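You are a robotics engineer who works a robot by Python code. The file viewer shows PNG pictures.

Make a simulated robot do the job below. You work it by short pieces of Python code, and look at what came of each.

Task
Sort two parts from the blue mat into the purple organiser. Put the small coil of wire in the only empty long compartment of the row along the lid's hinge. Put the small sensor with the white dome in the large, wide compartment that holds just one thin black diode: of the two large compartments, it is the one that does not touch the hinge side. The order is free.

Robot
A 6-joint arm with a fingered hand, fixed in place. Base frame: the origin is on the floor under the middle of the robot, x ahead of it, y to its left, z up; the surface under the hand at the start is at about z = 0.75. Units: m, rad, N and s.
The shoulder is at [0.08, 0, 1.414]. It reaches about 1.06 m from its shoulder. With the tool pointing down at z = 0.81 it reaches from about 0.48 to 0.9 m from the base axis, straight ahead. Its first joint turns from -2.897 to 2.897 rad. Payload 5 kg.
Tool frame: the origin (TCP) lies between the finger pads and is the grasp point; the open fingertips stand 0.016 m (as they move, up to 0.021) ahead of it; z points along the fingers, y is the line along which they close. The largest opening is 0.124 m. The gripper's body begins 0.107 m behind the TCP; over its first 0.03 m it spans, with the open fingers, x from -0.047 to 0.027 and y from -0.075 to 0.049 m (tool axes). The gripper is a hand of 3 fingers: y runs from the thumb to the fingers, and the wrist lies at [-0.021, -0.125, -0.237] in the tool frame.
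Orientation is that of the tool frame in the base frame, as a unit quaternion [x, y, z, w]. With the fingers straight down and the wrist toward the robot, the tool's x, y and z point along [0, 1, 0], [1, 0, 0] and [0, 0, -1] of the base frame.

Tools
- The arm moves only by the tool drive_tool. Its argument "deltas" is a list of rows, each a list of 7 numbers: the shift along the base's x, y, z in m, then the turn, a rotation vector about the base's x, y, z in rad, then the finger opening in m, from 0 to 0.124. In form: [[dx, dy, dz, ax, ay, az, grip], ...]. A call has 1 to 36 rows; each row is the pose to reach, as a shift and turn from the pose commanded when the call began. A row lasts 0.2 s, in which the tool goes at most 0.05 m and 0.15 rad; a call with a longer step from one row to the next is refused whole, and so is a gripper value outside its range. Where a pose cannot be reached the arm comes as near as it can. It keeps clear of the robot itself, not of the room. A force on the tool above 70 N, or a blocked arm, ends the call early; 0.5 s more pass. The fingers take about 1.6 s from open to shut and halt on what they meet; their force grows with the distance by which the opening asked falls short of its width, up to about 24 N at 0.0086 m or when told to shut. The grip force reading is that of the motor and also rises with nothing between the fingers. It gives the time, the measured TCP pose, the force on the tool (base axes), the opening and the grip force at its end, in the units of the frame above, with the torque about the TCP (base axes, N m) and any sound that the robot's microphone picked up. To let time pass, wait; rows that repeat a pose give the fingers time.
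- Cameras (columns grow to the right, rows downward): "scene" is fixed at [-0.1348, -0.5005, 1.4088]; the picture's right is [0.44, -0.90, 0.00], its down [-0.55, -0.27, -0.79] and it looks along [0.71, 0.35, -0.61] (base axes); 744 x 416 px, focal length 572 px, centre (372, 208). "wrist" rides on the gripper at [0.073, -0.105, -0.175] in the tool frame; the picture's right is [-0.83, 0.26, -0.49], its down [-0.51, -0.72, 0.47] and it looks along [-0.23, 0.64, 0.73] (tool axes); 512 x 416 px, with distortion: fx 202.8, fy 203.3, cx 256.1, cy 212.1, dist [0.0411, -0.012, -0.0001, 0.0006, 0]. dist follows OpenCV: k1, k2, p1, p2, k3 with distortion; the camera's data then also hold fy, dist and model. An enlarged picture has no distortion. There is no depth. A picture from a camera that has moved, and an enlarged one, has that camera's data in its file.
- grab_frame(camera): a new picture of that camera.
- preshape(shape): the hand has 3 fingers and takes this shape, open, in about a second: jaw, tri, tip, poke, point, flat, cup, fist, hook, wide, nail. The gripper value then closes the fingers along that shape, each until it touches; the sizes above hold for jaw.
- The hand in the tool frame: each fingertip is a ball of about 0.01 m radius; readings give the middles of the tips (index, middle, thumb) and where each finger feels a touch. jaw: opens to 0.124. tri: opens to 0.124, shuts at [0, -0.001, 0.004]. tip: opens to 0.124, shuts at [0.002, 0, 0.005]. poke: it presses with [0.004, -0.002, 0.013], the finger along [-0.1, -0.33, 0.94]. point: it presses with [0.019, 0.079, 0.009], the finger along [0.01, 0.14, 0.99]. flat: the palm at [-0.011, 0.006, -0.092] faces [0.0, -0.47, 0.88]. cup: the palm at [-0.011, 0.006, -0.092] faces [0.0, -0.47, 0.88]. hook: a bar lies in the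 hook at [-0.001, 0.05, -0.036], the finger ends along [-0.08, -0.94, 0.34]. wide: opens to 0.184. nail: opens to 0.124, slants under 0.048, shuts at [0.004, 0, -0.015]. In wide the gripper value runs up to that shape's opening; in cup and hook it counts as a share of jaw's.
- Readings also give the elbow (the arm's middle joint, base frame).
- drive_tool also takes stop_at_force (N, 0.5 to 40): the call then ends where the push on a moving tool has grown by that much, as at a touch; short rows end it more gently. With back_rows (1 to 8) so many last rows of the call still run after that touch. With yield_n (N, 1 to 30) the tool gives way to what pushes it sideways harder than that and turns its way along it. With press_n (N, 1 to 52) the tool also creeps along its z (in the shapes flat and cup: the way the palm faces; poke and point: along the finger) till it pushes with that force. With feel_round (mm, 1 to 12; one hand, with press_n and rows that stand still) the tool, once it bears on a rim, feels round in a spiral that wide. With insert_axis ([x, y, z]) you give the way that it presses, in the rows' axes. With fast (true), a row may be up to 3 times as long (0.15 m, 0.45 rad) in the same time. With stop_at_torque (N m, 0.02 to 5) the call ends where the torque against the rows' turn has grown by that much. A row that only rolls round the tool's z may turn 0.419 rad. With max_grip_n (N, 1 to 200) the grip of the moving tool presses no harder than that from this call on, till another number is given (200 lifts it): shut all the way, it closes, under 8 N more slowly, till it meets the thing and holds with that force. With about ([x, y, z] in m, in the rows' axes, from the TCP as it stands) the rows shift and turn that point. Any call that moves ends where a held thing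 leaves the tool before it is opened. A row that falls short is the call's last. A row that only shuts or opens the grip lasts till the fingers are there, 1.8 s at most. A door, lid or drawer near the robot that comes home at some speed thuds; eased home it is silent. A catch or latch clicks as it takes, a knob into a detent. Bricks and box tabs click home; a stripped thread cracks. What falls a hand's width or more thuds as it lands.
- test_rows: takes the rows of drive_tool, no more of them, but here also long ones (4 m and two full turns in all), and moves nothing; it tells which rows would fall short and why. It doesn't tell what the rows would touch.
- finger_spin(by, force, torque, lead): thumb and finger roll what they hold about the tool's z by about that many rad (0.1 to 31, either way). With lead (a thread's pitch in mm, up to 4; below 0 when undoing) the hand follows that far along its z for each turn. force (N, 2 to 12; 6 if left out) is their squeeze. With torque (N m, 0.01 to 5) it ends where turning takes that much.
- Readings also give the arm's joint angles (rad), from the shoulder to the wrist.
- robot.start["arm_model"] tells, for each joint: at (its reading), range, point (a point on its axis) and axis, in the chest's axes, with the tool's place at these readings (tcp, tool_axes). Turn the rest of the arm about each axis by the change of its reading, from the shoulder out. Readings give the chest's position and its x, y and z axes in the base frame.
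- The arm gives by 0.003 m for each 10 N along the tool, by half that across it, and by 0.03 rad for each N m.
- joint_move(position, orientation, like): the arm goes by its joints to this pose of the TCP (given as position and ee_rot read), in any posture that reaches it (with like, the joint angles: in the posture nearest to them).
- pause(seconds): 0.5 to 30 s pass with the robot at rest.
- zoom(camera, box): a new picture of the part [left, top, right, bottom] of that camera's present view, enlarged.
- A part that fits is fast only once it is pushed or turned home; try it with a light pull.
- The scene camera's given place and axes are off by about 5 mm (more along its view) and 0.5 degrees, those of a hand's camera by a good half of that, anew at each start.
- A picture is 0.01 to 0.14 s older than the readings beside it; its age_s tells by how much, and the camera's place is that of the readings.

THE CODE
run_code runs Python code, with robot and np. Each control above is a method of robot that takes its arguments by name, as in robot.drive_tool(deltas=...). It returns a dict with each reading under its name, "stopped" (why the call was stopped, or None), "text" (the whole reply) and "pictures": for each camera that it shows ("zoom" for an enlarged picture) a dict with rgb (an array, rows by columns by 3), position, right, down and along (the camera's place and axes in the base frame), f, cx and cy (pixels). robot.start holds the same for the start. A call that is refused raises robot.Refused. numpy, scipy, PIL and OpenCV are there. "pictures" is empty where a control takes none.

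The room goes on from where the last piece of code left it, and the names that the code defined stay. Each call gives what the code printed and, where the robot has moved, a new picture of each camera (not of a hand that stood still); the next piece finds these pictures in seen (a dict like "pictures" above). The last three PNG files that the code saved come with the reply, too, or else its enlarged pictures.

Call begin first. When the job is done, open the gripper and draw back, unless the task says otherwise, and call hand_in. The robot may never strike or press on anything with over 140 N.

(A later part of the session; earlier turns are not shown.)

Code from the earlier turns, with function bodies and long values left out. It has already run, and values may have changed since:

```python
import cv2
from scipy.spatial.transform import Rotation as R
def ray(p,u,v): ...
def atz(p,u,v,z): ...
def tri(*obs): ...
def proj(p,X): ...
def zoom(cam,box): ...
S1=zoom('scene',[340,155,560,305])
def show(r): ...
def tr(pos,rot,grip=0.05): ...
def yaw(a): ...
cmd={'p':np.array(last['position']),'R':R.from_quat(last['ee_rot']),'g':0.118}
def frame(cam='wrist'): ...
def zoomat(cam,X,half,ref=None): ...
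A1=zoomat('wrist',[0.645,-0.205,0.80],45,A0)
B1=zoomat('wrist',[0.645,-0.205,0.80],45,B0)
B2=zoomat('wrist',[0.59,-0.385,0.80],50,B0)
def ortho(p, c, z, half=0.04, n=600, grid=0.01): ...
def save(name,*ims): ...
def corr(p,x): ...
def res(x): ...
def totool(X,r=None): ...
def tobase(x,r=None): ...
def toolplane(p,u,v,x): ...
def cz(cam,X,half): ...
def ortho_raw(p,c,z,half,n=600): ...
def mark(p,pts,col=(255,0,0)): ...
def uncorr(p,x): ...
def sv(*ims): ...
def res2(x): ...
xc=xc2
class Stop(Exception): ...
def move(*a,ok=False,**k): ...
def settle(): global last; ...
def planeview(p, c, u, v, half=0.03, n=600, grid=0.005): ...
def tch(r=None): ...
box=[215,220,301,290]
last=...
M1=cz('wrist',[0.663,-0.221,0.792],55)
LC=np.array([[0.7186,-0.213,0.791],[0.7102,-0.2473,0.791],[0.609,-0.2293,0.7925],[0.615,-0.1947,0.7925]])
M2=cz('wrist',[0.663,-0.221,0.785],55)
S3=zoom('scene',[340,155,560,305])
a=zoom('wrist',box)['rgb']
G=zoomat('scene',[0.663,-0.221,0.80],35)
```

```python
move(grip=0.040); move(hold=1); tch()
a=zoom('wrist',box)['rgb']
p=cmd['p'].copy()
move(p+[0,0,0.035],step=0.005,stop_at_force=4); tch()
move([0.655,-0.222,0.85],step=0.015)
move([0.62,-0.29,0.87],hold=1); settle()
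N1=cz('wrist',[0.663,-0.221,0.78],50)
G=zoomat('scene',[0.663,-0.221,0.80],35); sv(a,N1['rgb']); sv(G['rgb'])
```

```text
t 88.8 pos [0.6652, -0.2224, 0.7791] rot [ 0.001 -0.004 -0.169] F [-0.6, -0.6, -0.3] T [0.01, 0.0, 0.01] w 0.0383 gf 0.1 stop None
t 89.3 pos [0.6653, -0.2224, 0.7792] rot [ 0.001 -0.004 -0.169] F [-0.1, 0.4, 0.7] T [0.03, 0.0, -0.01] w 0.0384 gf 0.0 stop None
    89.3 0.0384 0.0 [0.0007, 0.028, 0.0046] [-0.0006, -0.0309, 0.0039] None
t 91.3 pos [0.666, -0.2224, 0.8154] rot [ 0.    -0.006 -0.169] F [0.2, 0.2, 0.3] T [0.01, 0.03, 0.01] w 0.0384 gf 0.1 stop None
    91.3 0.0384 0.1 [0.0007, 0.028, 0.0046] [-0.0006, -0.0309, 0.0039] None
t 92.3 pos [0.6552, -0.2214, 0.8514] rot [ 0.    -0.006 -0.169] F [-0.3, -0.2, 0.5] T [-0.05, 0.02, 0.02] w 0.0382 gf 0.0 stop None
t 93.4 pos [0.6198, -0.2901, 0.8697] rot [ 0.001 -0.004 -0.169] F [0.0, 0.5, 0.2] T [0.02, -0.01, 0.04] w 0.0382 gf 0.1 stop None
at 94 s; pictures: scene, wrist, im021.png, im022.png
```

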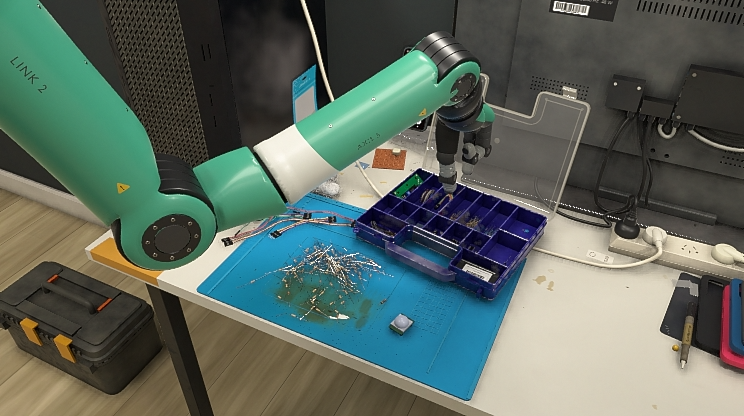

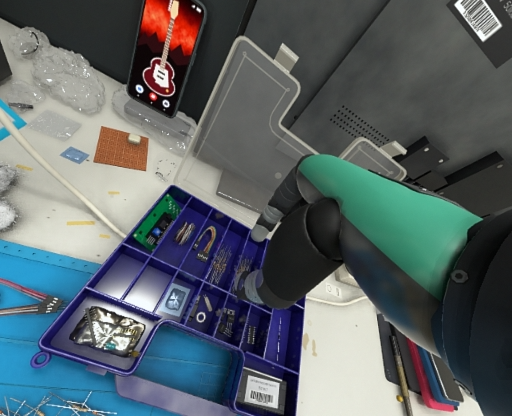

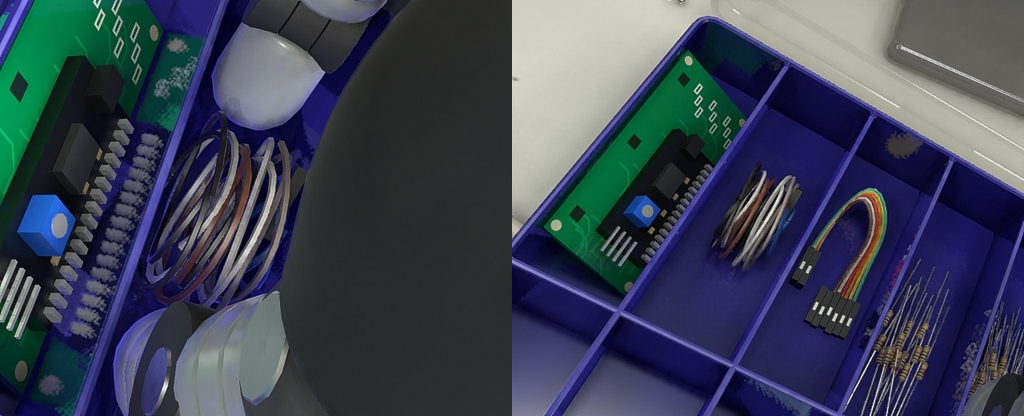

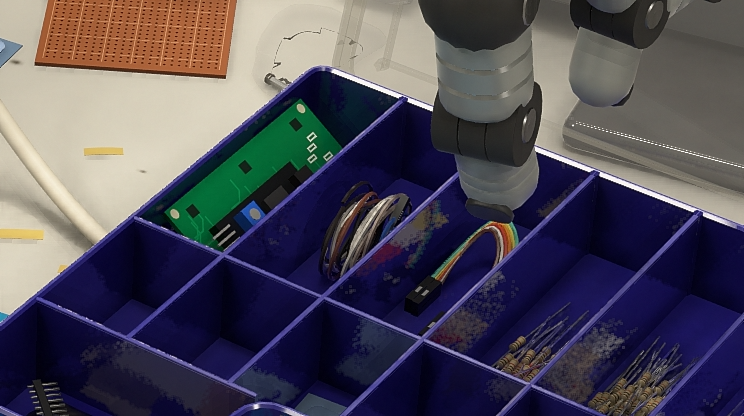

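```python
move([0.58,-0.46,0.87],hold=1); settle()
O1=cz('wrist',[0.57,-0.387,0.775],48)
B2c=corr(B2,xc)
sv(cv2.resize(O1['rgb'],None,fx=2,fy=2))
sv(ortho(O1,[0.57,-0.387],0.7605,0.05),ortho(O1,[0.57,-0.387],0.7925,0.05))
```

```text
t 95.6 pos [0.5787, -0.4601, 0.8716] rot [ 0.001 -0.004 -0.169] F [0.3, -0.5, -0.3] T [-0.01, -0.01, -0.01] w 0.0382 gf 0.1 stop None
at 96 s; pictures: scene, wrist, im023.png, im024.png
```

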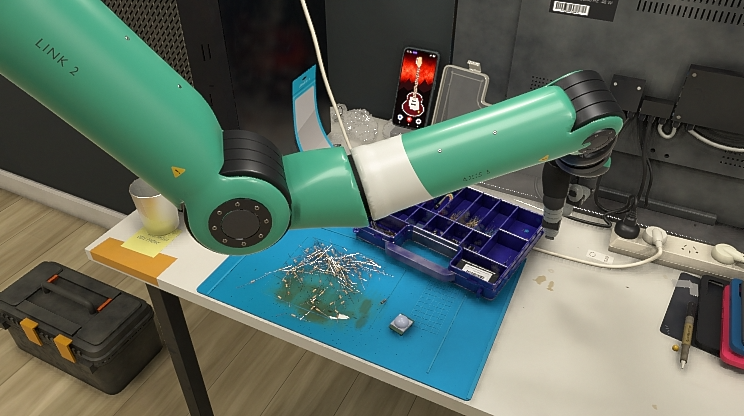

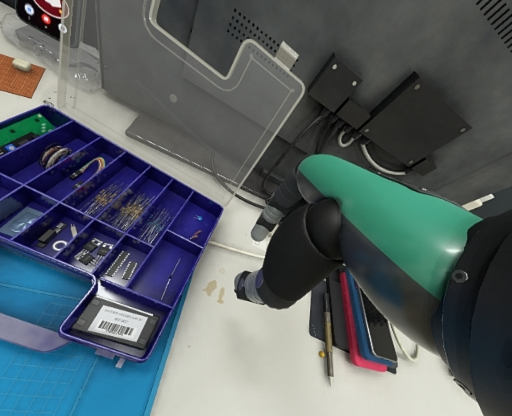

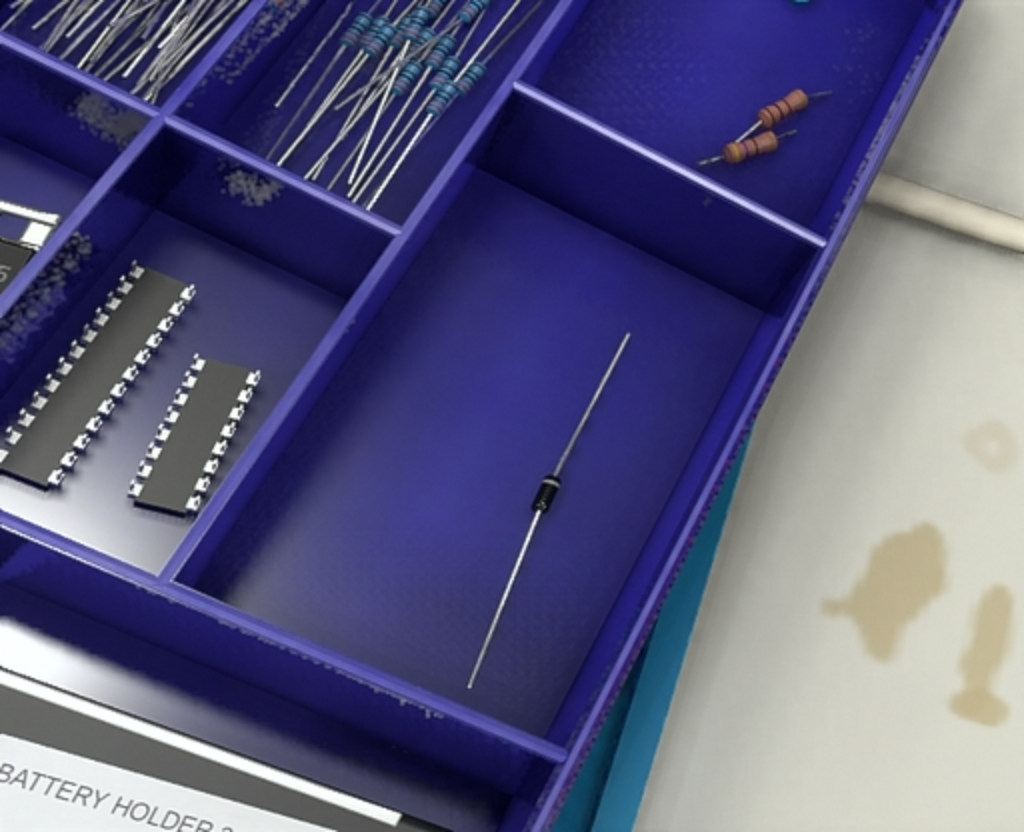

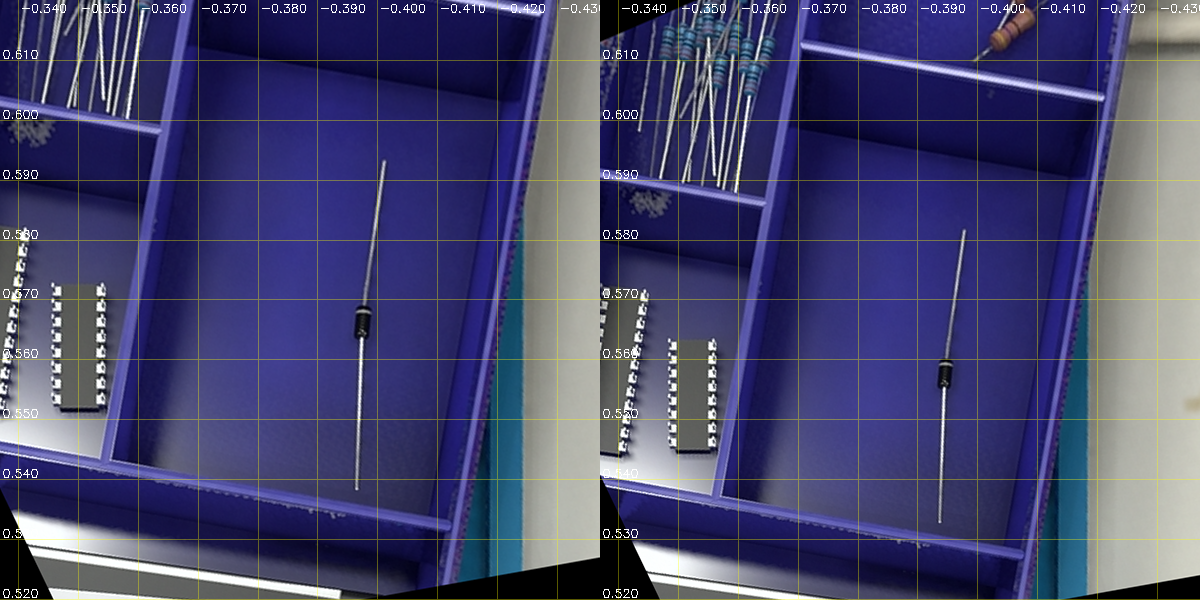

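```python
Xs=np.array([0.3779,-0.2958,0.762])
move([0.46,-0.35,0.87],yaw(-50),0.040,astep=0.12)
move([0.3779,-0.2958,0.82],yaw(-104.3),astep=0.12,hold=1)
move([0.3779,-0.2958,0.795],step=0.008,hold=1); settle(); show(last)
P1=cz('wrist',Xs,38)
SC=np.array([[0.3962,-0.2881,0.7617],[0.3903,-0.3113,0.7617],[0.3596,-0.3035,0.7611],[0.3655,-0.2803,0.761]])
sv(cv2.resize(mark(P1,SC),None,fx=1.45,fy=1.45),ortho(P1,Xs,0.7615,0.03))
```

```text
t 97.8 pos [0.4602, -0.3506, 0.8721] rot [ 0.003 -0.003 -0.877] F [-0.2, -0.1, -0.2] T [0.0, -0.01, -0.01] w 0.0382 gf 0.0 stop None
t 99.9 pos [0.3783, -0.2954, 0.8203] rot [-0.003 -0.003 -1.825] F [0.9, 0.4, -0.1] T [-0.01, 0.03, -0.01] w 0.0382 gf 0.1 stop None
t 101.3 pos [0.379, -0.2956, 0.7955] rot [-0.003 -0.003 -1.823] F [-0.2, -0.3, 0.6] T [0.0, -0.07, -0.02] w 0.0382 gf 0.1 stop None
t 101.8 pos [0.3789, -0.2956, 0.7955] rot [-0.003 -0.003 -1.823] F [-0.4, -0.4, 0.1] T [0.02, -0.01, 0.01] w 0.0382 gf 0.1 stop None
at 102 s; pictures: scene, wrist, im025.png
```

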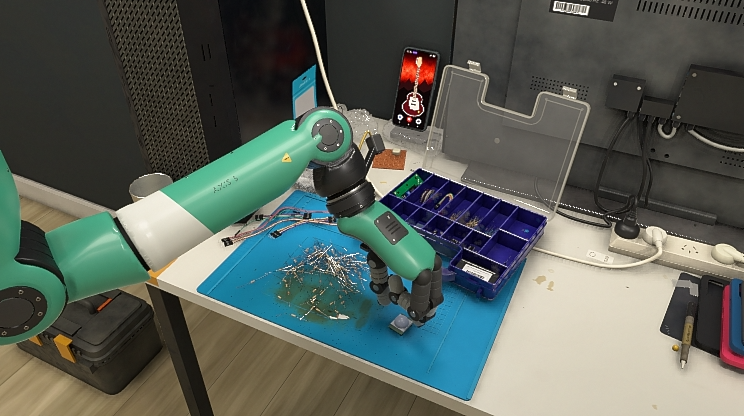

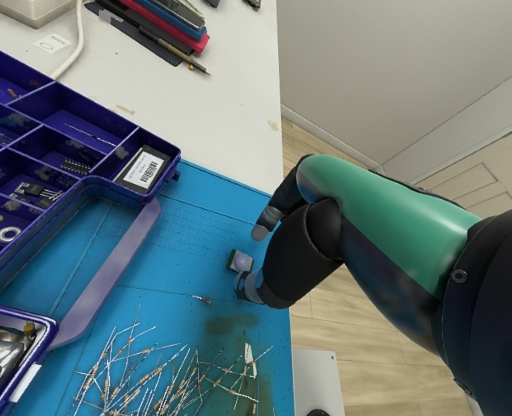

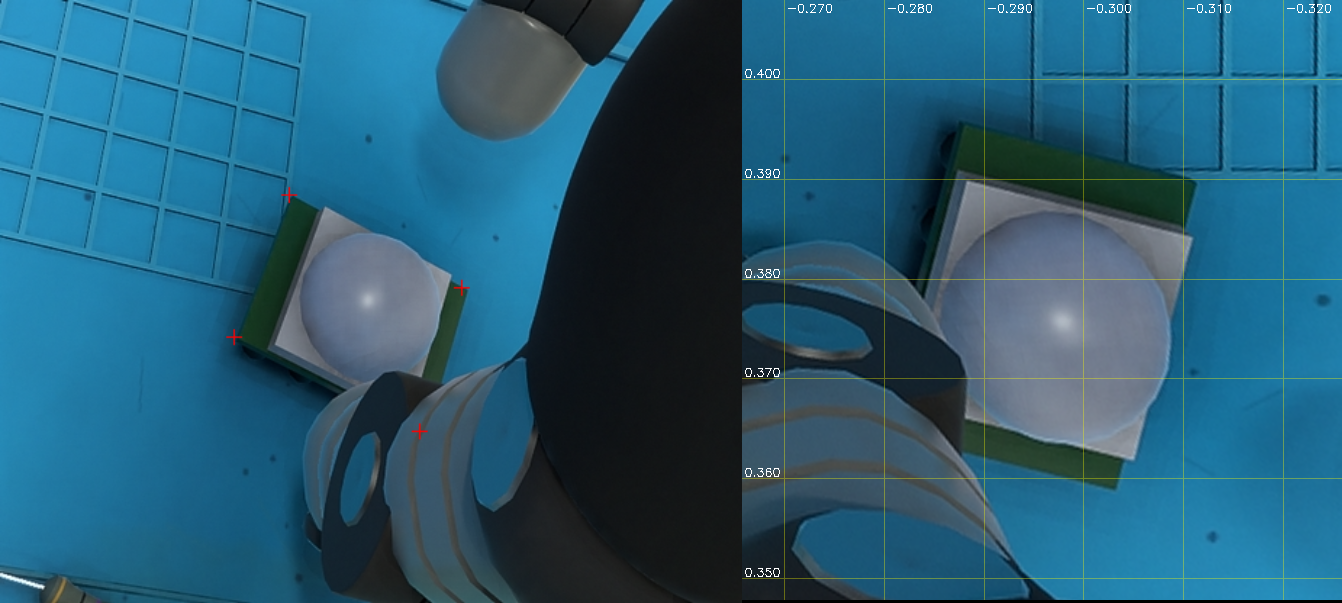

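```python
move([0.3758,-0.2966,0.778],step=0.004,hold=1,stop_at_force=3)
move([0.3758,-0.2966,0.7703],step=0.002,hold=1,stop_at_force=2.5,ok=True)
print(settle()['text'])
P2=cz('wrist',Xs,38)
G=zoomat('scene',Xs,30)
sv(mark(P2,list(SC)+[tobase(t) for t in last['fingertips']]),G['rgb'])
print(totool(Xs))
```

```text
t 103.4 pos [0.3758, -0.2968, 0.7785] rot [-0.003 -0.003 -1.823] F [0.3, 0.4, -0.4] T [-0.01, 0.01, -0.02] w 0.0382 gf 0.1 stop None
t 104.9 pos [0.3753, -0.2971, 0.7703] rot [-0.003 -0.003 -1.823] F [0.4, 0.0, 0.1] T [0.0, -0.01, -0.01] w 0.0382 gf 0.0 stop None
time_s: 105.4
position: [0.3753, -0.2971, 0.7704]
ee_rot: [0.992, -0.126, 0.0, 0.002]
ft_force: [0.3, 0.1, -0.4]
mean force: [0.17, -0.21, -0.28]
torque: [0.0, 0.0, -0.01]
grip_width: 0.0382
gripper_force: 0.0
shape: tip
fingertips: [[0.0007, 0.028, 0.0046], [-0.0122, -0.0039, -0.0568], [-0.0006, -0.0309, 0.0039]]
joint angles: [0.504, -0.143, 0.0, 1.852, -0.625, -1.529, 1.288]
elbow: [0.0612, 0.0107, 0.9962]
chest position: [-0.0001, 0.0014, 1.4137]
chest axes: [[1.0, 0.0, 0.0], [0.0, 1.0, 0.0], [0.0, 0.0, 1.0]]
[ 0.0022 -0.0019  0.0084]
at 105 s; pictures: scene, wrist, im026.png
```

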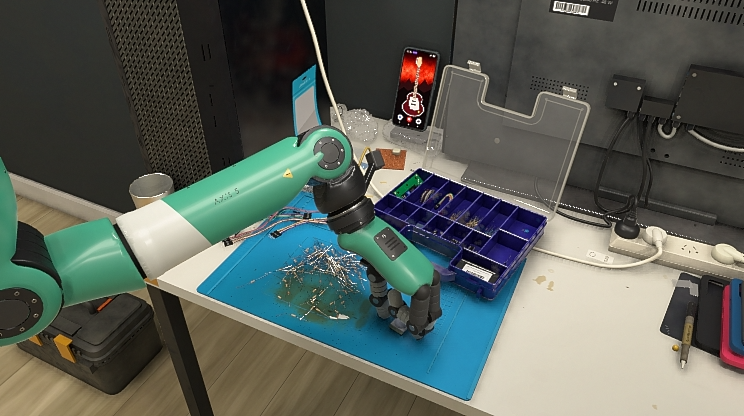

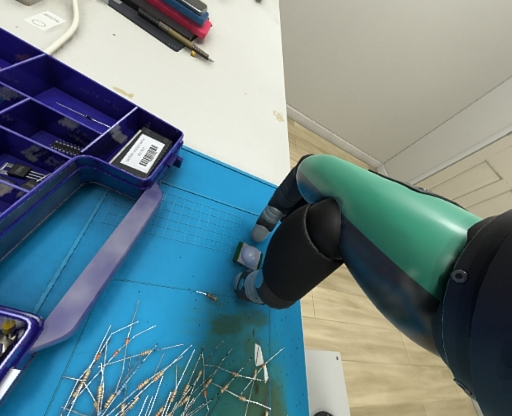

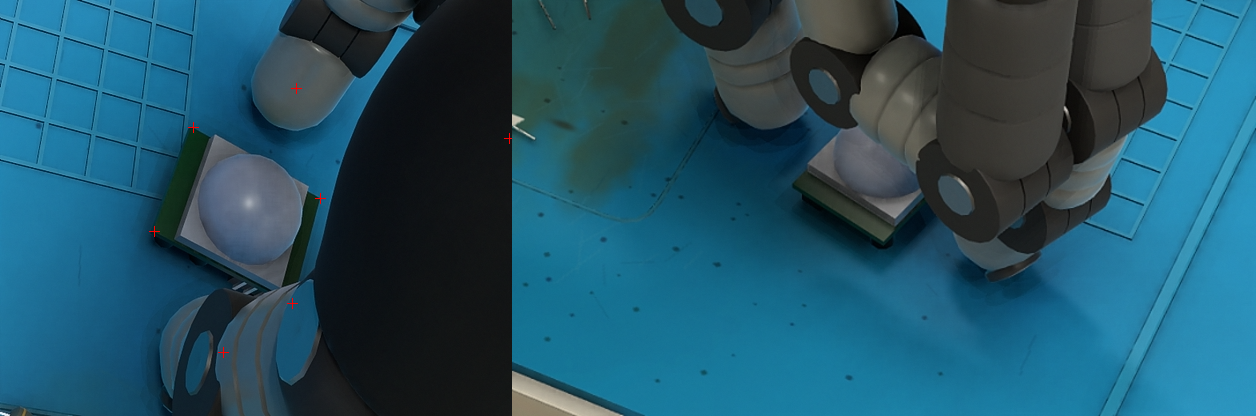

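```python
move([0.3768,-0.2966,0.7701],hold=1)
move(grip=0.0,max_grip_n=3.5)
move(hold=3); tch()
settle(); show(last); tch(); zg=last['position'][2]
a=zoom('wrist',box)['rgb']
move([0.3768,-0.2966,0.777],step=0.003,hold=1); tch()
b=zoom('wrist',box)['rgb']
last=robot.pause(seconds=4); tch()
c=zoom('wrist',box)['rgb']
sv(a,b,c)
G=zoomat('scene',Xs,30); sv(G['rgb'])
```

```text
t 105.8 pos [0.3772, -0.2954, 0.7714] rot [-0.003 -0.003 -1.823] F [-0.9, 0.5, 0.0] T [0.0, 0.0, 0.03] w 0.0382 gf 0.1 stop None
t 107.1 pos [0.3771, -0.2954, 0.7715] rot [-0.003 -0.003 -1.823] F [0.0, -0.4, -0.5] T [-0.01, 0.03, -0.01] w 0.0178 gf 3.2 stop None
t 108.1 pos [0.377, -0.2954, 0.7714] rot [-0.003 -0.003 -1.823] F [0.3, -0.1, -0.4] T [0.0, 0.05, -0.02] w 0.0192 gf 3.5 stop None
    108.1 0.0192 3.5 [0.0033, 0.018, 0.0053] [-0.0004, -0.0213, 0.0027] [[0.0022, 0.0103, 0.0076], None, [-0.0002, -0.0117, 0.0061]]
t 108.6 pos [0.3771, -0.2954, 0.7714] rot [-0.003 -0.003 -1.823] F [-0.5, 0.1, 0.8] T [0.01, 0.04, 0.02] w 0.0194 gf 3.4 stop None
    108.6 0.0194 3.4 [0.0033, 0.018, 0.0053] [-0.0004, -0.0213, 0.0027] [[0.002, 0.0105, 0.0076], None, [0.001, -0.0111, 0.0063]]
t 109.6 pos [0.3769, -0.2972, 0.7772] rot [-0.003 -0.003 -1.823] F [0.3, 0.3, 0.3] T [0.01, 0.01, 0.02] w 0.0194 gf 3.5 stop None
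    109.6 0.0194 3.5 [0.002, 0.0182, 0.0043] [0.0001, -0.0211, 0.0028] [[0.002, 0.0101, 0.0072], None, [0.0008, -0.0118, 0.0056]]
    113.6 0.0177 4.1 [0.0025, 0.0166, 0.0055] [0.0012, -0.0207, 0.0041] [[0.002, 0.0096, 0.0082], None, [0.0009, -0.0121, 0.007]]
at 114 s; pictures: scene, wrist, im027.png, im028.png
```

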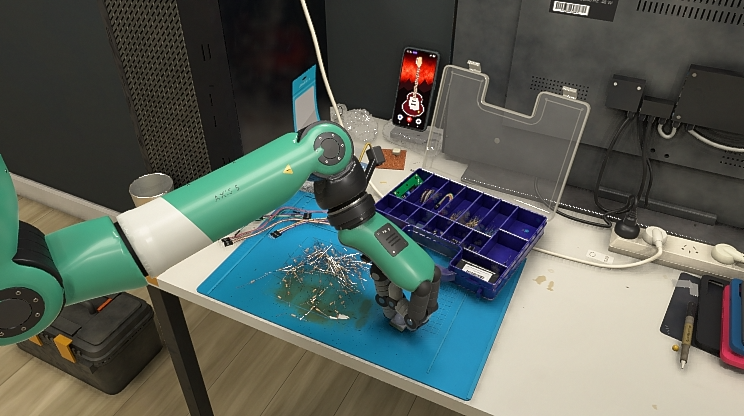

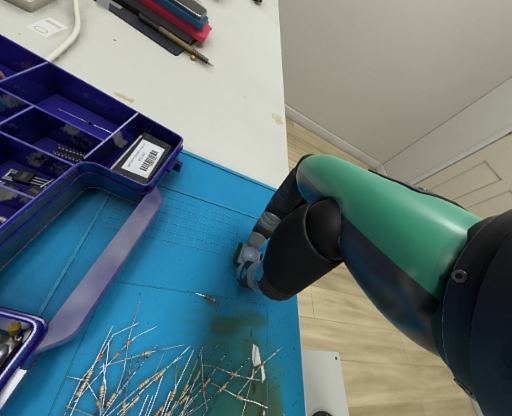

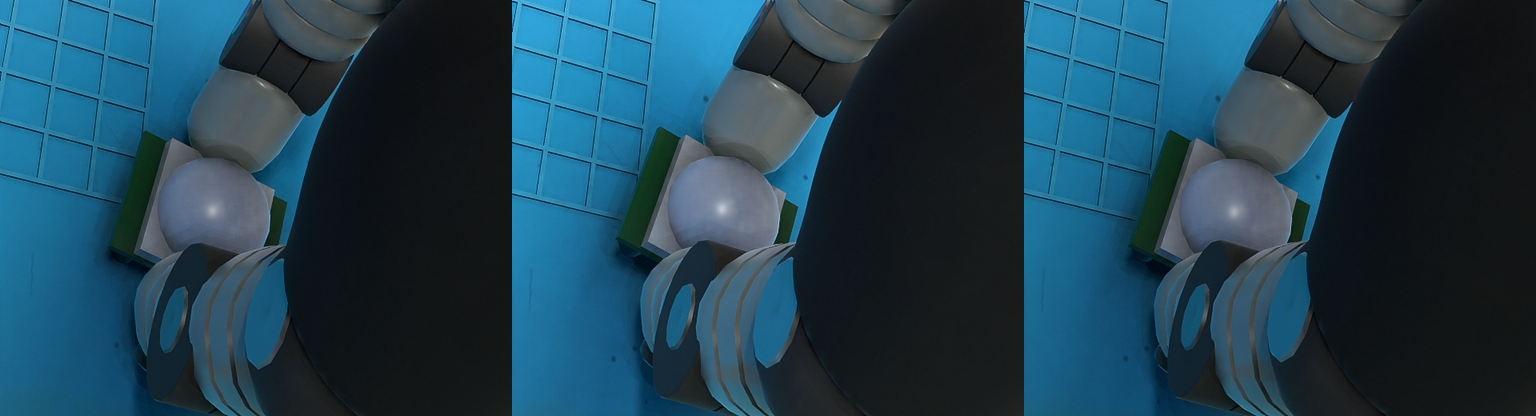

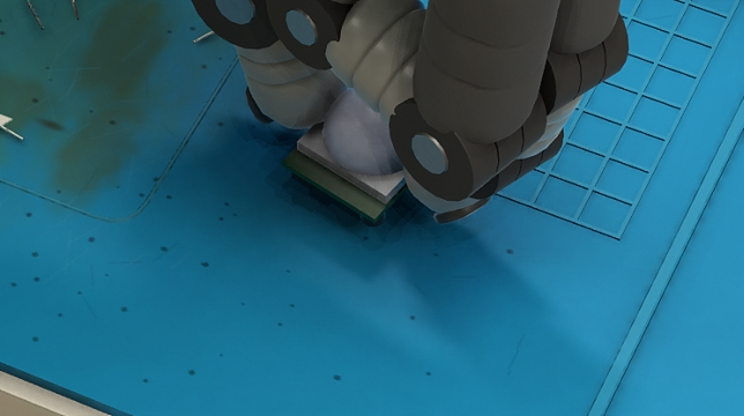

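```python
move([0.3768,-0.2966,0.7715],step=0.002,hold=1,stop_at_force=1.5,ok=True); tch()
move(grip=0.030); move(hold=1); tch()
move([0.3768,-0.2966,0.767],step=0.001,hold=1,stop_at_force=1.5,ok=True); tch()
print(settle()['text'])
P3=cz('wrist',Xs,38)
G=zoomat('scene',Xs,30)
sv(mark(P3,list(SC)+[tobase(t) for t in last['fingertips']]),G['rgb'])
```

```text
t 114.6 pos [0.3778, -0.2968, 0.7718] rot [-0.003 -0.003 -1.823] F [-0.5, 0.4, 0.2] T [0.0, -0.02, 0.02] w 0.0177 gf 3.6 stop None
    114.6 0.0177 3.6 [0.0025, 0.0166, 0.0055] [0.0012, -0.0207, 0.0041] [[0.0023, 0.0104, 0.0068], None, [0.0011, -0.0116, 0.007]]
t 116.3 pos [0.3777, -0.2967, 0.7718] rot [-0.003 -0.003 -1.823] F [0.1, -0.3, -0.6] T [-0.01, 0.01, -0.01] w 0.0274 gf 0.1 stop None
t 116.8 pos [0.3777, -0.2967, 0.7719] rot [-0.003 -0.003 -1.823] F [0.1, 0.2, -0.1] T [-0.02, 0.01, 0.01] w 0.0274 gf 0.1 stop None
    116.8 0.0274 0.1 [0.0012, 0.0257, 0.005] [0.0003, -0.0261, 0.0041] None
t 118.4 pos [0.3781, -0.2969, 0.7702] rot [-0.003 -0.003 -1.823] F [0.1, 0.0, 0.3] T [0.04, 0.02, -0.01] w 0.0275 gf 0.1 stop stopped in row 5: the force on the tool changed by as much as was asked; the commanded pose now lies on the row's line, as far along as the tool got
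    118.4 0.0275 0.1 [0.0012, 0.0257, 0.005] [0.0003, -0.0261, 0.0041] [[0.0059, 0.0278, 0.0167], None, None]
time_s: 118.9
position: [0.3781, -0.2968, 0.7701]
ee_rot: [0.992, -0.126, 0.0, 0.002]
ft_force: [-0.5, -0.3, 1.5]
mean force: [0.33, 0.13, 0.95]
torque: [0.03, -0.01, 0.0]
grip_width: 0.0313
gripper_force: 0.1
shape: tip
fingertips: [[0.0017, 0.0242, 0.0041], [-0.0127, -0.0054, -0.0577], [0.0003, -0.0261, 0.0041]]
touch: [-, -, [0.0052, -0.0313, 0.017]]
joint angles: [0.503, -0.14, 0.0, 1.845, -0.625, -1.527, 1.29]
elbow: [0.065, 0.0089, 0.9963]
chest position: [-0.0001, 0.0014, 1.4137]
chest axes: [[1.0, 0.0, 0.0], [0.0, 1.0, 0.0], [0.0, 0.0, 1.0]]
at 119 s; pictures: scene, wrist, im029.png
```

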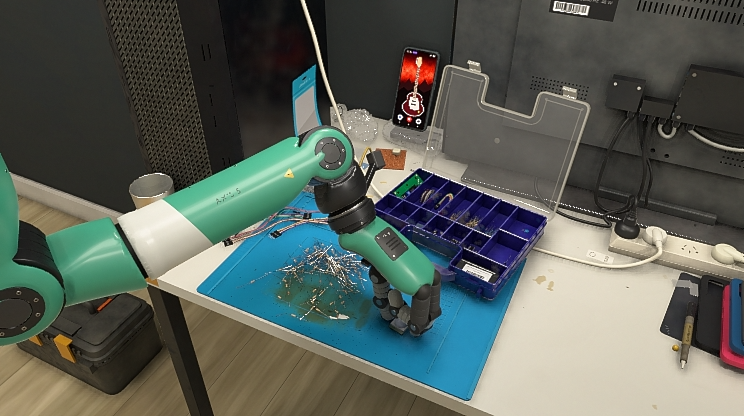

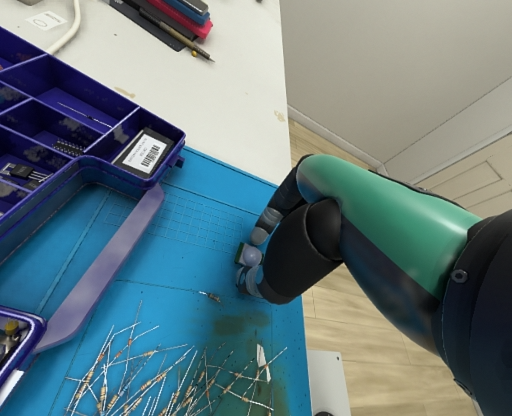

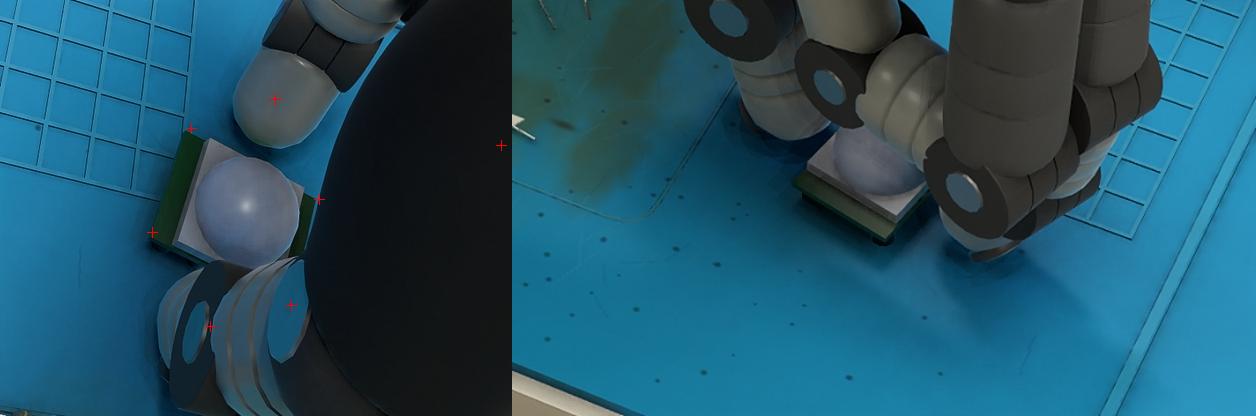

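```python
move(grip=0.0,max_grip_n=2.5)
move(hold=3); tch()
settle(); show(last); tch(); zg=last['position'][2]
a=zoom('wrist',box)['rgb']
move(cmd['p']+[0,0,0.006],step=0.003,hold=1); tch()
b=zoom('wrist',box)['rgb']
for i in range(3):
    last=robot.pause(seconds=2); tch()
c=zoom('wrist',box)['rgb']
sv(a,b,c)
def shift(a,b,roi=(110,120,200,260)):
    x0,y0,x1,y1=roi
    A=cv2.cvtColor(a,cv2.COLOR_RGB2GRAY)[150:240,165:265].astype(np.float32); B=cv2.cvtColor(b,cv2.COLOR_RGB2GRAY)[150:240,165:265].astype(np.float32)
    return cv2.phaseCorrelate(A,B,cv2.createHanningWindow(A.shape[::-1],cv2.CV_32F))
print(shift(b,c))
```

```text
t 120.0 pos [0.3781, -0.2968, 0.7698] rot [-0.003 -0.003 -1.823] F [0.8, 0.1, 0.6] T [0.01, 0.02, -0.02] w 0.0211 gf 2.7 stop None
t 120.9 pos [0.3781, -0.2968, 0.7703] rot [-0.003 -0.003 -1.823] F [0.3, 0.6, 1.5] T [-0.01, 0.01, 0.02] w 0.0184 gf 2.1 stop None
    120.9 0.0184 2.1 [0.002, 0.0191, 0.0048] [0.0001, -0.02, 0.0033] [[0.0036, 0.015, 0.0093], None, [0.0014, -0.0109, 0.0052]]
t 121.4 pos [0.3781, -0.2968, 0.7703] rot [-0.003 -0.003 -1.823] F [0.4, -0.4, 1.5] T [0.01, 0.04, -0.01] w 0.0184 gf 2.9 stop None
    121.4 0.0184 2.9 [0.002, 0.0191, 0.0048] [0.0001, -0.02, 0.0033] [[0.0032, 0.0148, 0.0094], None, [0.0015, -0.011, 0.0067]]
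t 122.4 pos [0.3772, -0.2964, 0.7754] rot [-0.003 -0.003 -1.823] F [0.3, -0.2, 1.0] T [-0.03, -0.03, 0.03] w 0.0183 gf 2.6 stop None
    122.4 0.0183 2.6 [0.0028, 0.0202, 0.0066] [0.0001, -0.02, 0.0033] [[0.0007, 0.012, 0.007], None, [0.0006, -0.0112, 0.0062]]
    124.4 0.0183 2.5 [0.0028, 0.0202, 0.0066] [0.0001, -0.02, 0.0033] [[0.0016, 0.0123, 0.007], None, [0.0008, -0.0108, 0.0061]]
    126.4 0.0183 2.8 [0.0028, 0.0202, 0.0066] [0.0001, -0.02, 0.0033] [[0.0007, 0.0122, 0.0077], None, [0.0007, -0.0109, 0.0067]]
    128.4 0.0183 2.2 [0.0028, 0.0202, 0.0066] [0.0001, -0.02, 0.0033] [[0.0013, 0.0123, 0.0068], None, [0.0015, -0.011, 0.0059]]
((0.028774849424110016, -0.006824453314749235), 0.9397831747266981)
at 128 s; pictures: scene, wrist, im030.png
```

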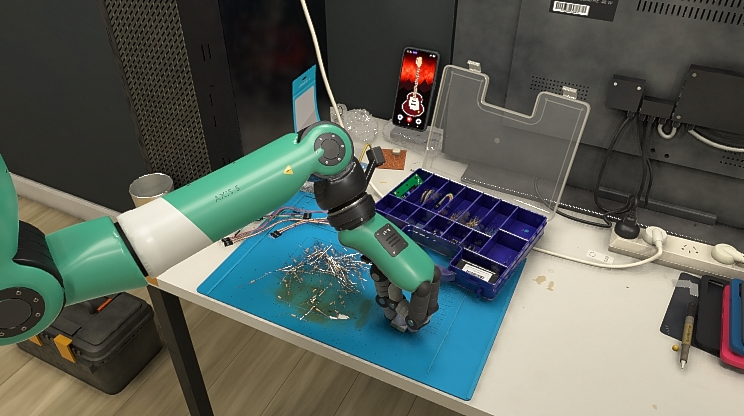

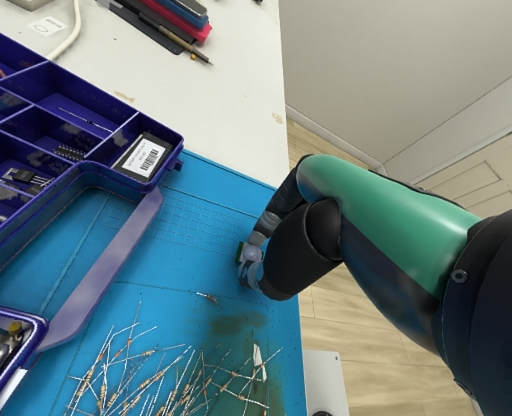

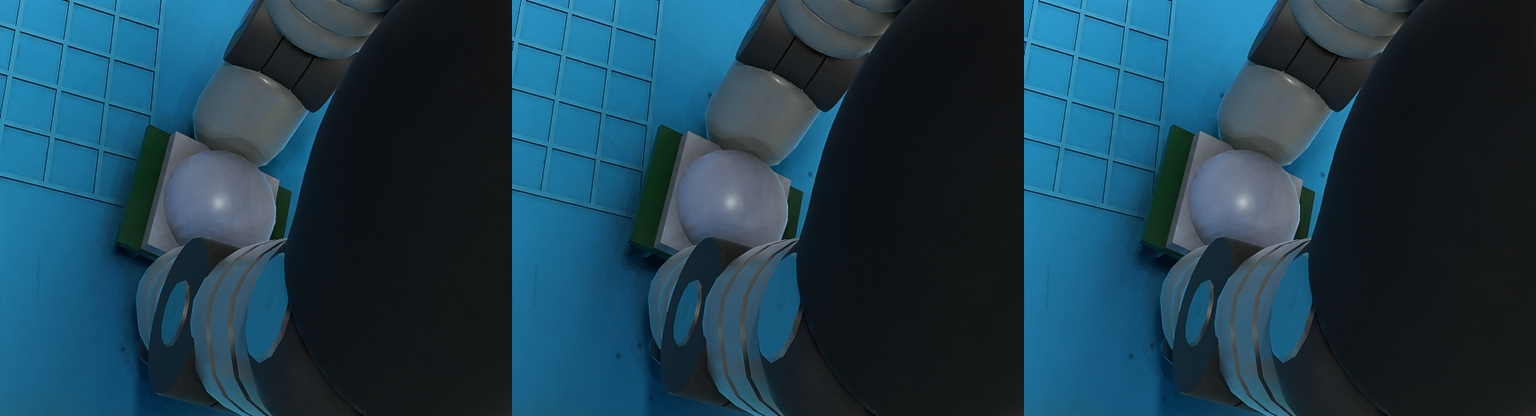

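```python
Q=corr(zoom('wrist',box),xc)
def toolz(p,u,v,z):
    o,d=ray(p,u,v); o=totool(o); d=R.from_quat(last['ee_rot']).inv().apply(d); return o+d*(z-o[2])/d[2]
cc=np.array([toolz(Q,u,v,0.0088) for u,v in [(149,125),(120,243),(290,190)]]); print(cc,(cc[1]+cc[2])/2)
ref=Q['rgb']
move([0.40,-0.355,0.782],yaw(-10.1),step=0.01,astep=0.07,hold=1); tch()
b=zoom('wrist',box)['rgb']; print(shift(ref,b))
assert abs(shift(ref,b)[0][1])<3
move([0.40,-0.355,0.825],step=0.012); tch()
move([0.57,-0.384,0.825],step=0.015,hold=2); tch()
settle(); show(last)
c=zoom('wrist',box)['rgb']; print(shift(ref,c))
T1=cz('wrist',[0.57,-0.385,0.79],55)
WC=np.array([[0.6125,-0.3705,0.7925],[0.6035,-0.421,0.7925],[0.5275,-0.4075,0.7925],[0.537,-0.357,0.7925]])
sv(ref,b,c)
sv(cv2.resize(mark(T1,WC),None,fx=2,fy=2))
```

```text
[[ 0.0176  0.0111  0.0088]
 [ 0.015  -0.0125  0.0088]
 [-0.0137  0.0136  0.0088]] [0.0006 0.0005 0.0088]
t 133.5 pos [0.3986, -0.3546, 0.782] rot [ 0.     0.003 -0.171] F [-0.6, -1.0, 0.2] T [-0.03, 0.01, -0.03] w 0.0183 gf 2.4 stop None
    133.5 0.0183 2.4 [0.0028, 0.0202, 0.0066] [0.0001, -0.02, 0.0033] [[0.0003, 0.0122, 0.0065], None, [0.0007, -0.011, 0.0072]]
((-0.40268778956628637, 0.9541108536914749), 0.21411399714152018)
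t 134.6 pos [0.3982, -0.3548, 0.8262] rot [ 0.     0.003 -0.174] F [0.0, -0.9, -0.2] T [0.0, 0.0, 0.03] w 0.0183 gf 2.6 stop None
    134.6 0.0183 2.6 [0.0028, 0.0202, 0.0066] [0.0001, -0.02, 0.0033] [[0.001, 0.0118, 0.0073], None, [0.0017, -0.0109, 0.0079]]
t 137.5 pos [0.5691, -0.3818, 0.8245] rot [ 0.001  0.007 -0.174] F [0.1, -0.3, 0.5] T [0.0, -0.04, 0.02] w 0.0183 gf 2.5 stop None
    137.5 0.0183 2.5 [0.0028, 0.0202, 0.0066] [-0.0006, -0.0187, 0.0038] [[0.0014, 0.0123, 0.0073], None, [0.0008, -0.0115, 0.0069]]
t 138.0 pos [0.5689, -0.382, 0.8246] rot [ 0.001  0.004 -0.174] F [0.5, 0.3, 0.2] T [0.02, 0.02, 0.01] w 0.0183 gf 2.5 stop None
((-0.9886141807145563, 0.9436074923615649), 0.37779159567091203)
at 138 s; pictures: scene, wrist, im031.png, im032.png
```

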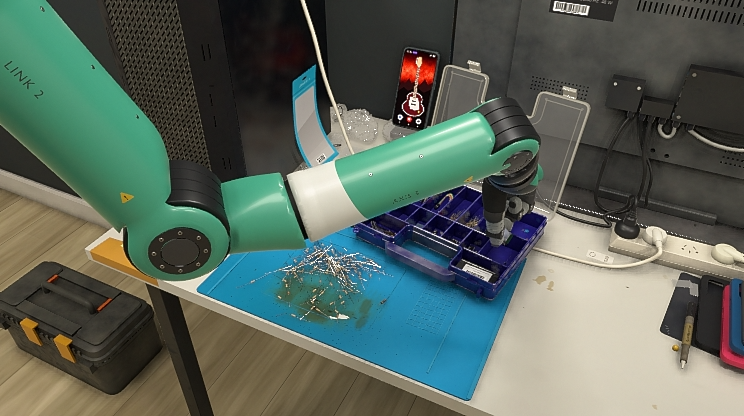

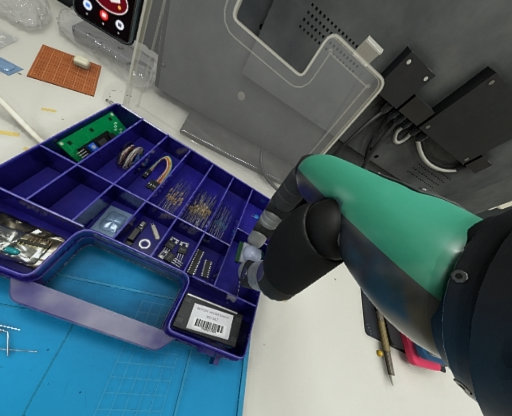

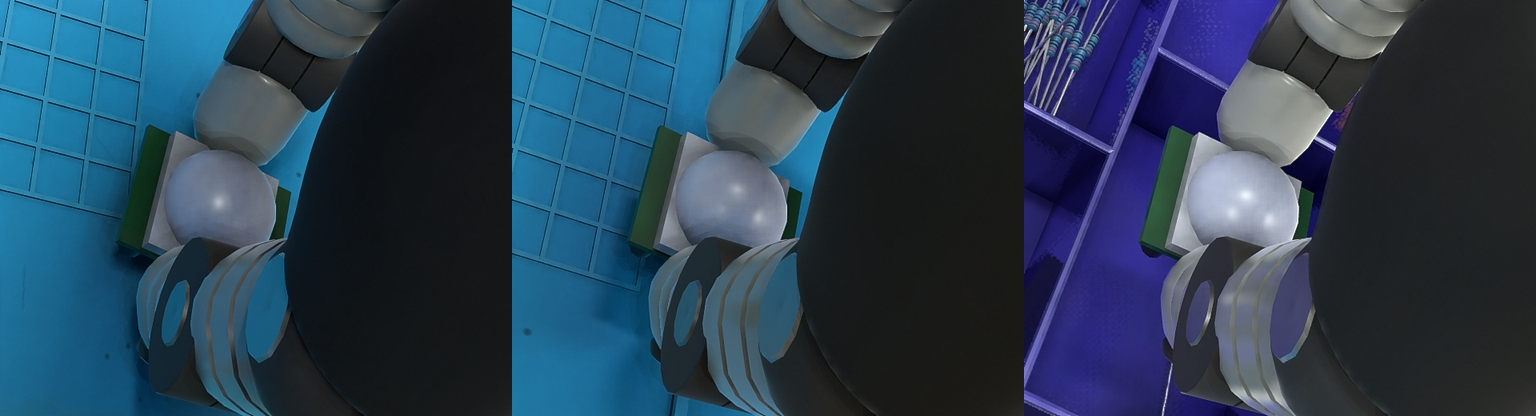

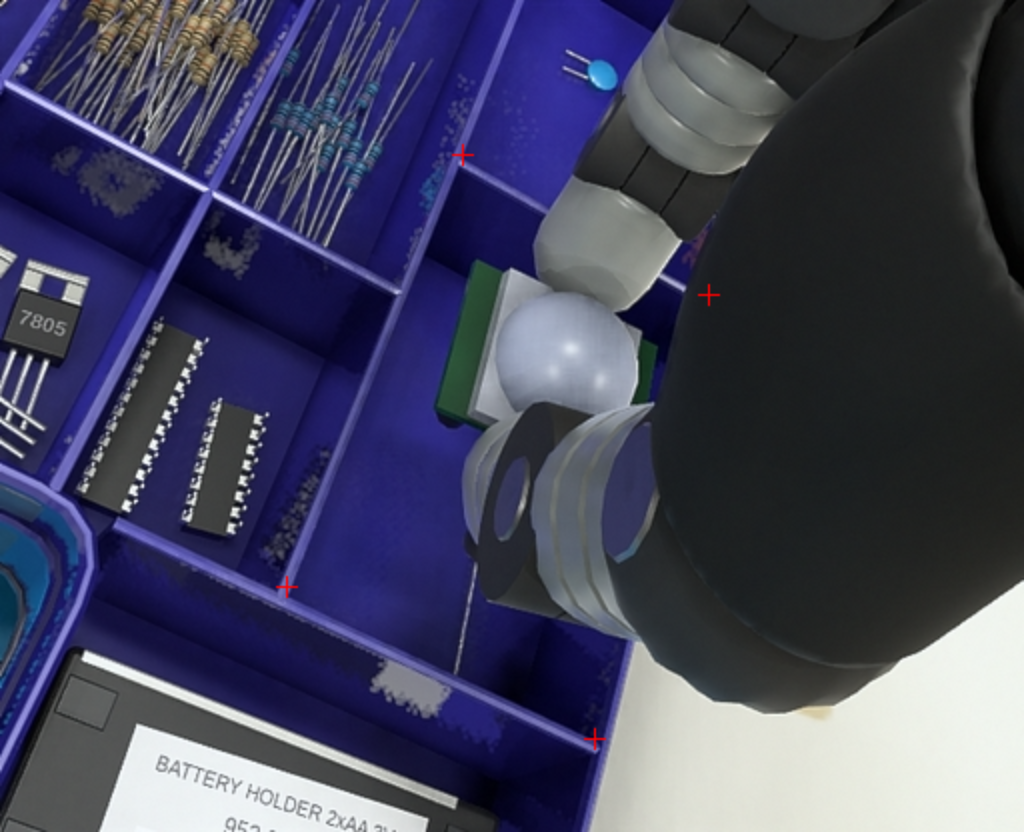

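```python
move([0.5712,-0.3828,0.812],yaw(-15),step=0.005,astep=0.04,hold=1)
move([0.5712,-0.3828,0.792],step=0.004,hold=1,stop_at_force=2,ok=True); tch()
settle(); show(last)
T2=cz('wrist',[0.57,-0.385,0.785],50)
Q=corr(zoom('wrist',box),xc)
G=zoomat('scene',[0.57,-0.385,0.80],35)
sv(cv2.resize(mark(T2,WC),None,fx=2,fy=2)); sv(Q['rgb'],G['rgb'])
```

```text
t 139.0 pos [0.57, -0.3804, 0.8106] rot [-0.006 -0.003 -0.259] F [-0.1, -0.2, 0.6] T [0.04, 0.01, 0.0] w 0.0183 gf 2.2 stop None
t 140.6 pos [0.571, -0.3832, 0.792] rot [-0.006 -0.003 -0.259] F [-0.7, 0.1, 0.1] T [0.01, -0.01, 0.0] w 0.0183 gf 2.7 stop None
    140.6 0.0183 2.7 [0.0028, 0.0202, 0.0066] [-0.0006, -0.0187, 0.0038] [[0.0009, 0.0115, 0.0078], None, [0.0006, -0.0109, 0.007]]
t 141.1 pos [0.5711, -0.3833, 0.7918] rot [-0.006 -0.003 -0.259] F [0.2, -0.1, -0.9] T [-0.02, 0.0, 0.01] w 0.0183 gf 2.7 stop None
at 141 s; pictures: scene, wrist, im033.png, im034.png
```

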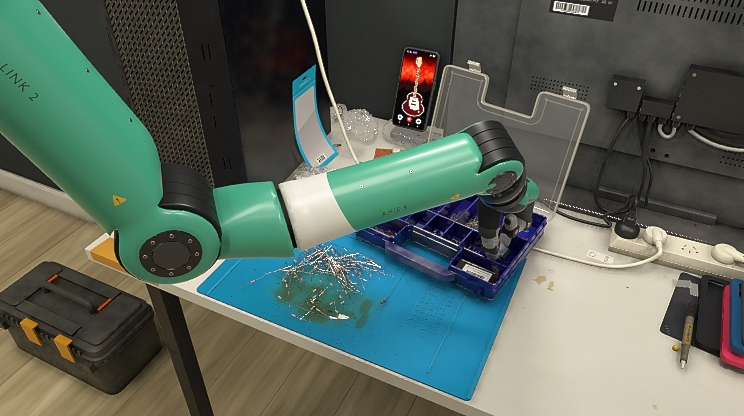

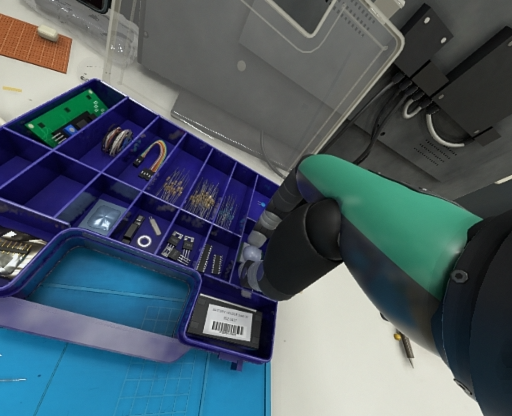

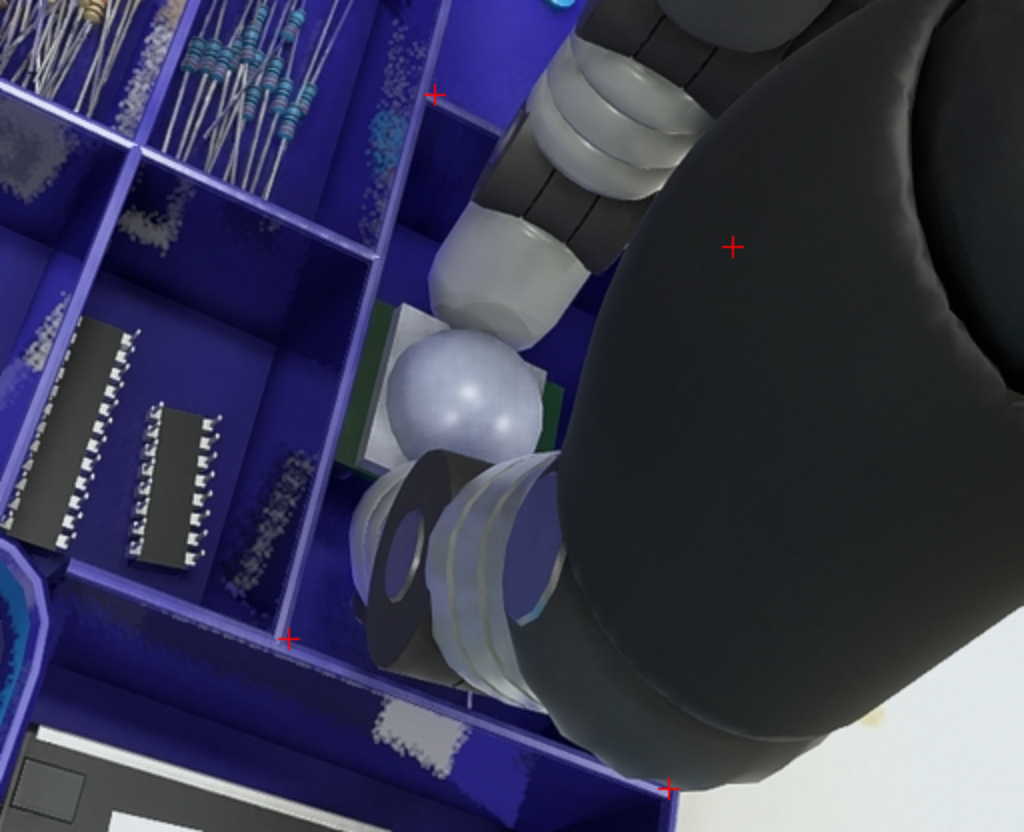

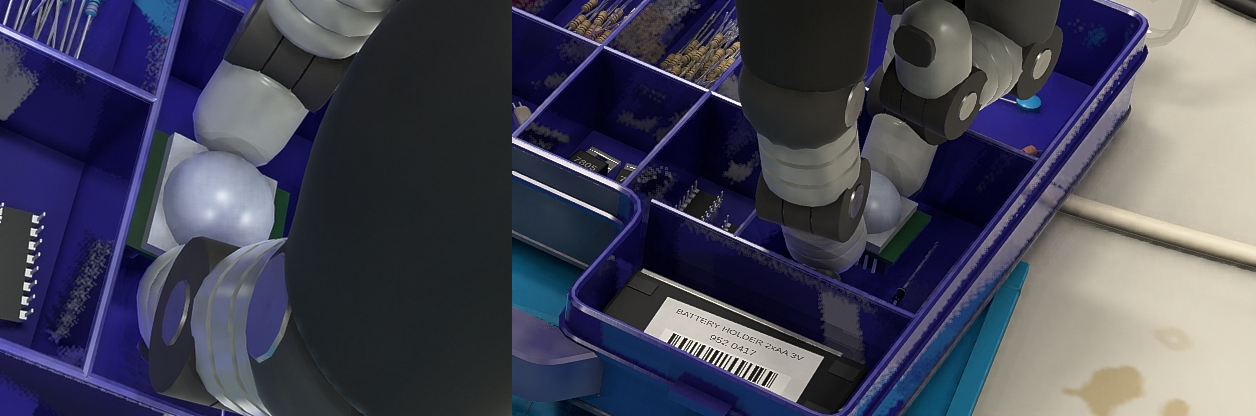

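```python
move([0.5716,-0.3808,0.783],step=0.002,hold=1,stop_at_force=1.8,ok=True); tch()
if not last['stopped']:
    move([0.5716,-0.3808,0.7745],step=0.001,hold=2,stop_at_force=1.5,ok=True); tch()
print(settle()['text'])
Q=corr(zoom('wrist',box),xc)
G=zoomat('scene',[0.57,-0.385,0.80],35)
sv(Q['rgb'],G['rgb'])
```

```text
t 143.2 pos [0.5699, -0.3802, 0.7837] rot [-0.006 -0.003 -0.259] F [-1.4, 0.3, 0.5] T [0.01, -0.02, -0.01] w 0.0179 gf 2.5 stop stopped in row 6: the force on the tool changed by as much as was asked; the commanded pose now lies on the row's line, as far along as the tool got
    143.2 0.0179 2.5 [0.0015, 0.0189, 0.0057] [-0.0006, -0.0187, 0.0038] [[0.0007, 0.0118, 0.0084], None, [0.0012, -0.0147, 0.0054]]
time_s: 143.7
position: [0.5699, -0.3802, 0.7837]
ee_rot: [0.793, 0.61, -0.001, 0.003]
ft_force: [-0.3, 0.6, 1.3]
mean force: [-0.92, 0.01, 0.45]
torque: [-0.06, -0.04, 0.02]
grip_width: 0.0179
gripper_force: 3.6
shape: tip
fingertips: [[0.0015, 0.0189, 0.0057], [-0.0131, -0.0057, -0.0636], [-0.0006, -0.0187, 0.0038]]
touch: [[0.0016, 0.0119, 0.0083], -, [0.0007, -0.0134, 0.0048]]
joint angles: [0.791, 0.265, 0.0, 1.405, 0.344, -1.114, -0.595]
elbow: [0.1822, -0.1035, 1.0249]
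chest position: [-0.0001, 0.0014, 1.4137]
chest axes: [[1.0, 0.0, 0.0], [0.0, 1.0, 0.0], [0.0, 0.0, 1.0]]
at 144 s; pictures: scene, wrist, im035.png
```

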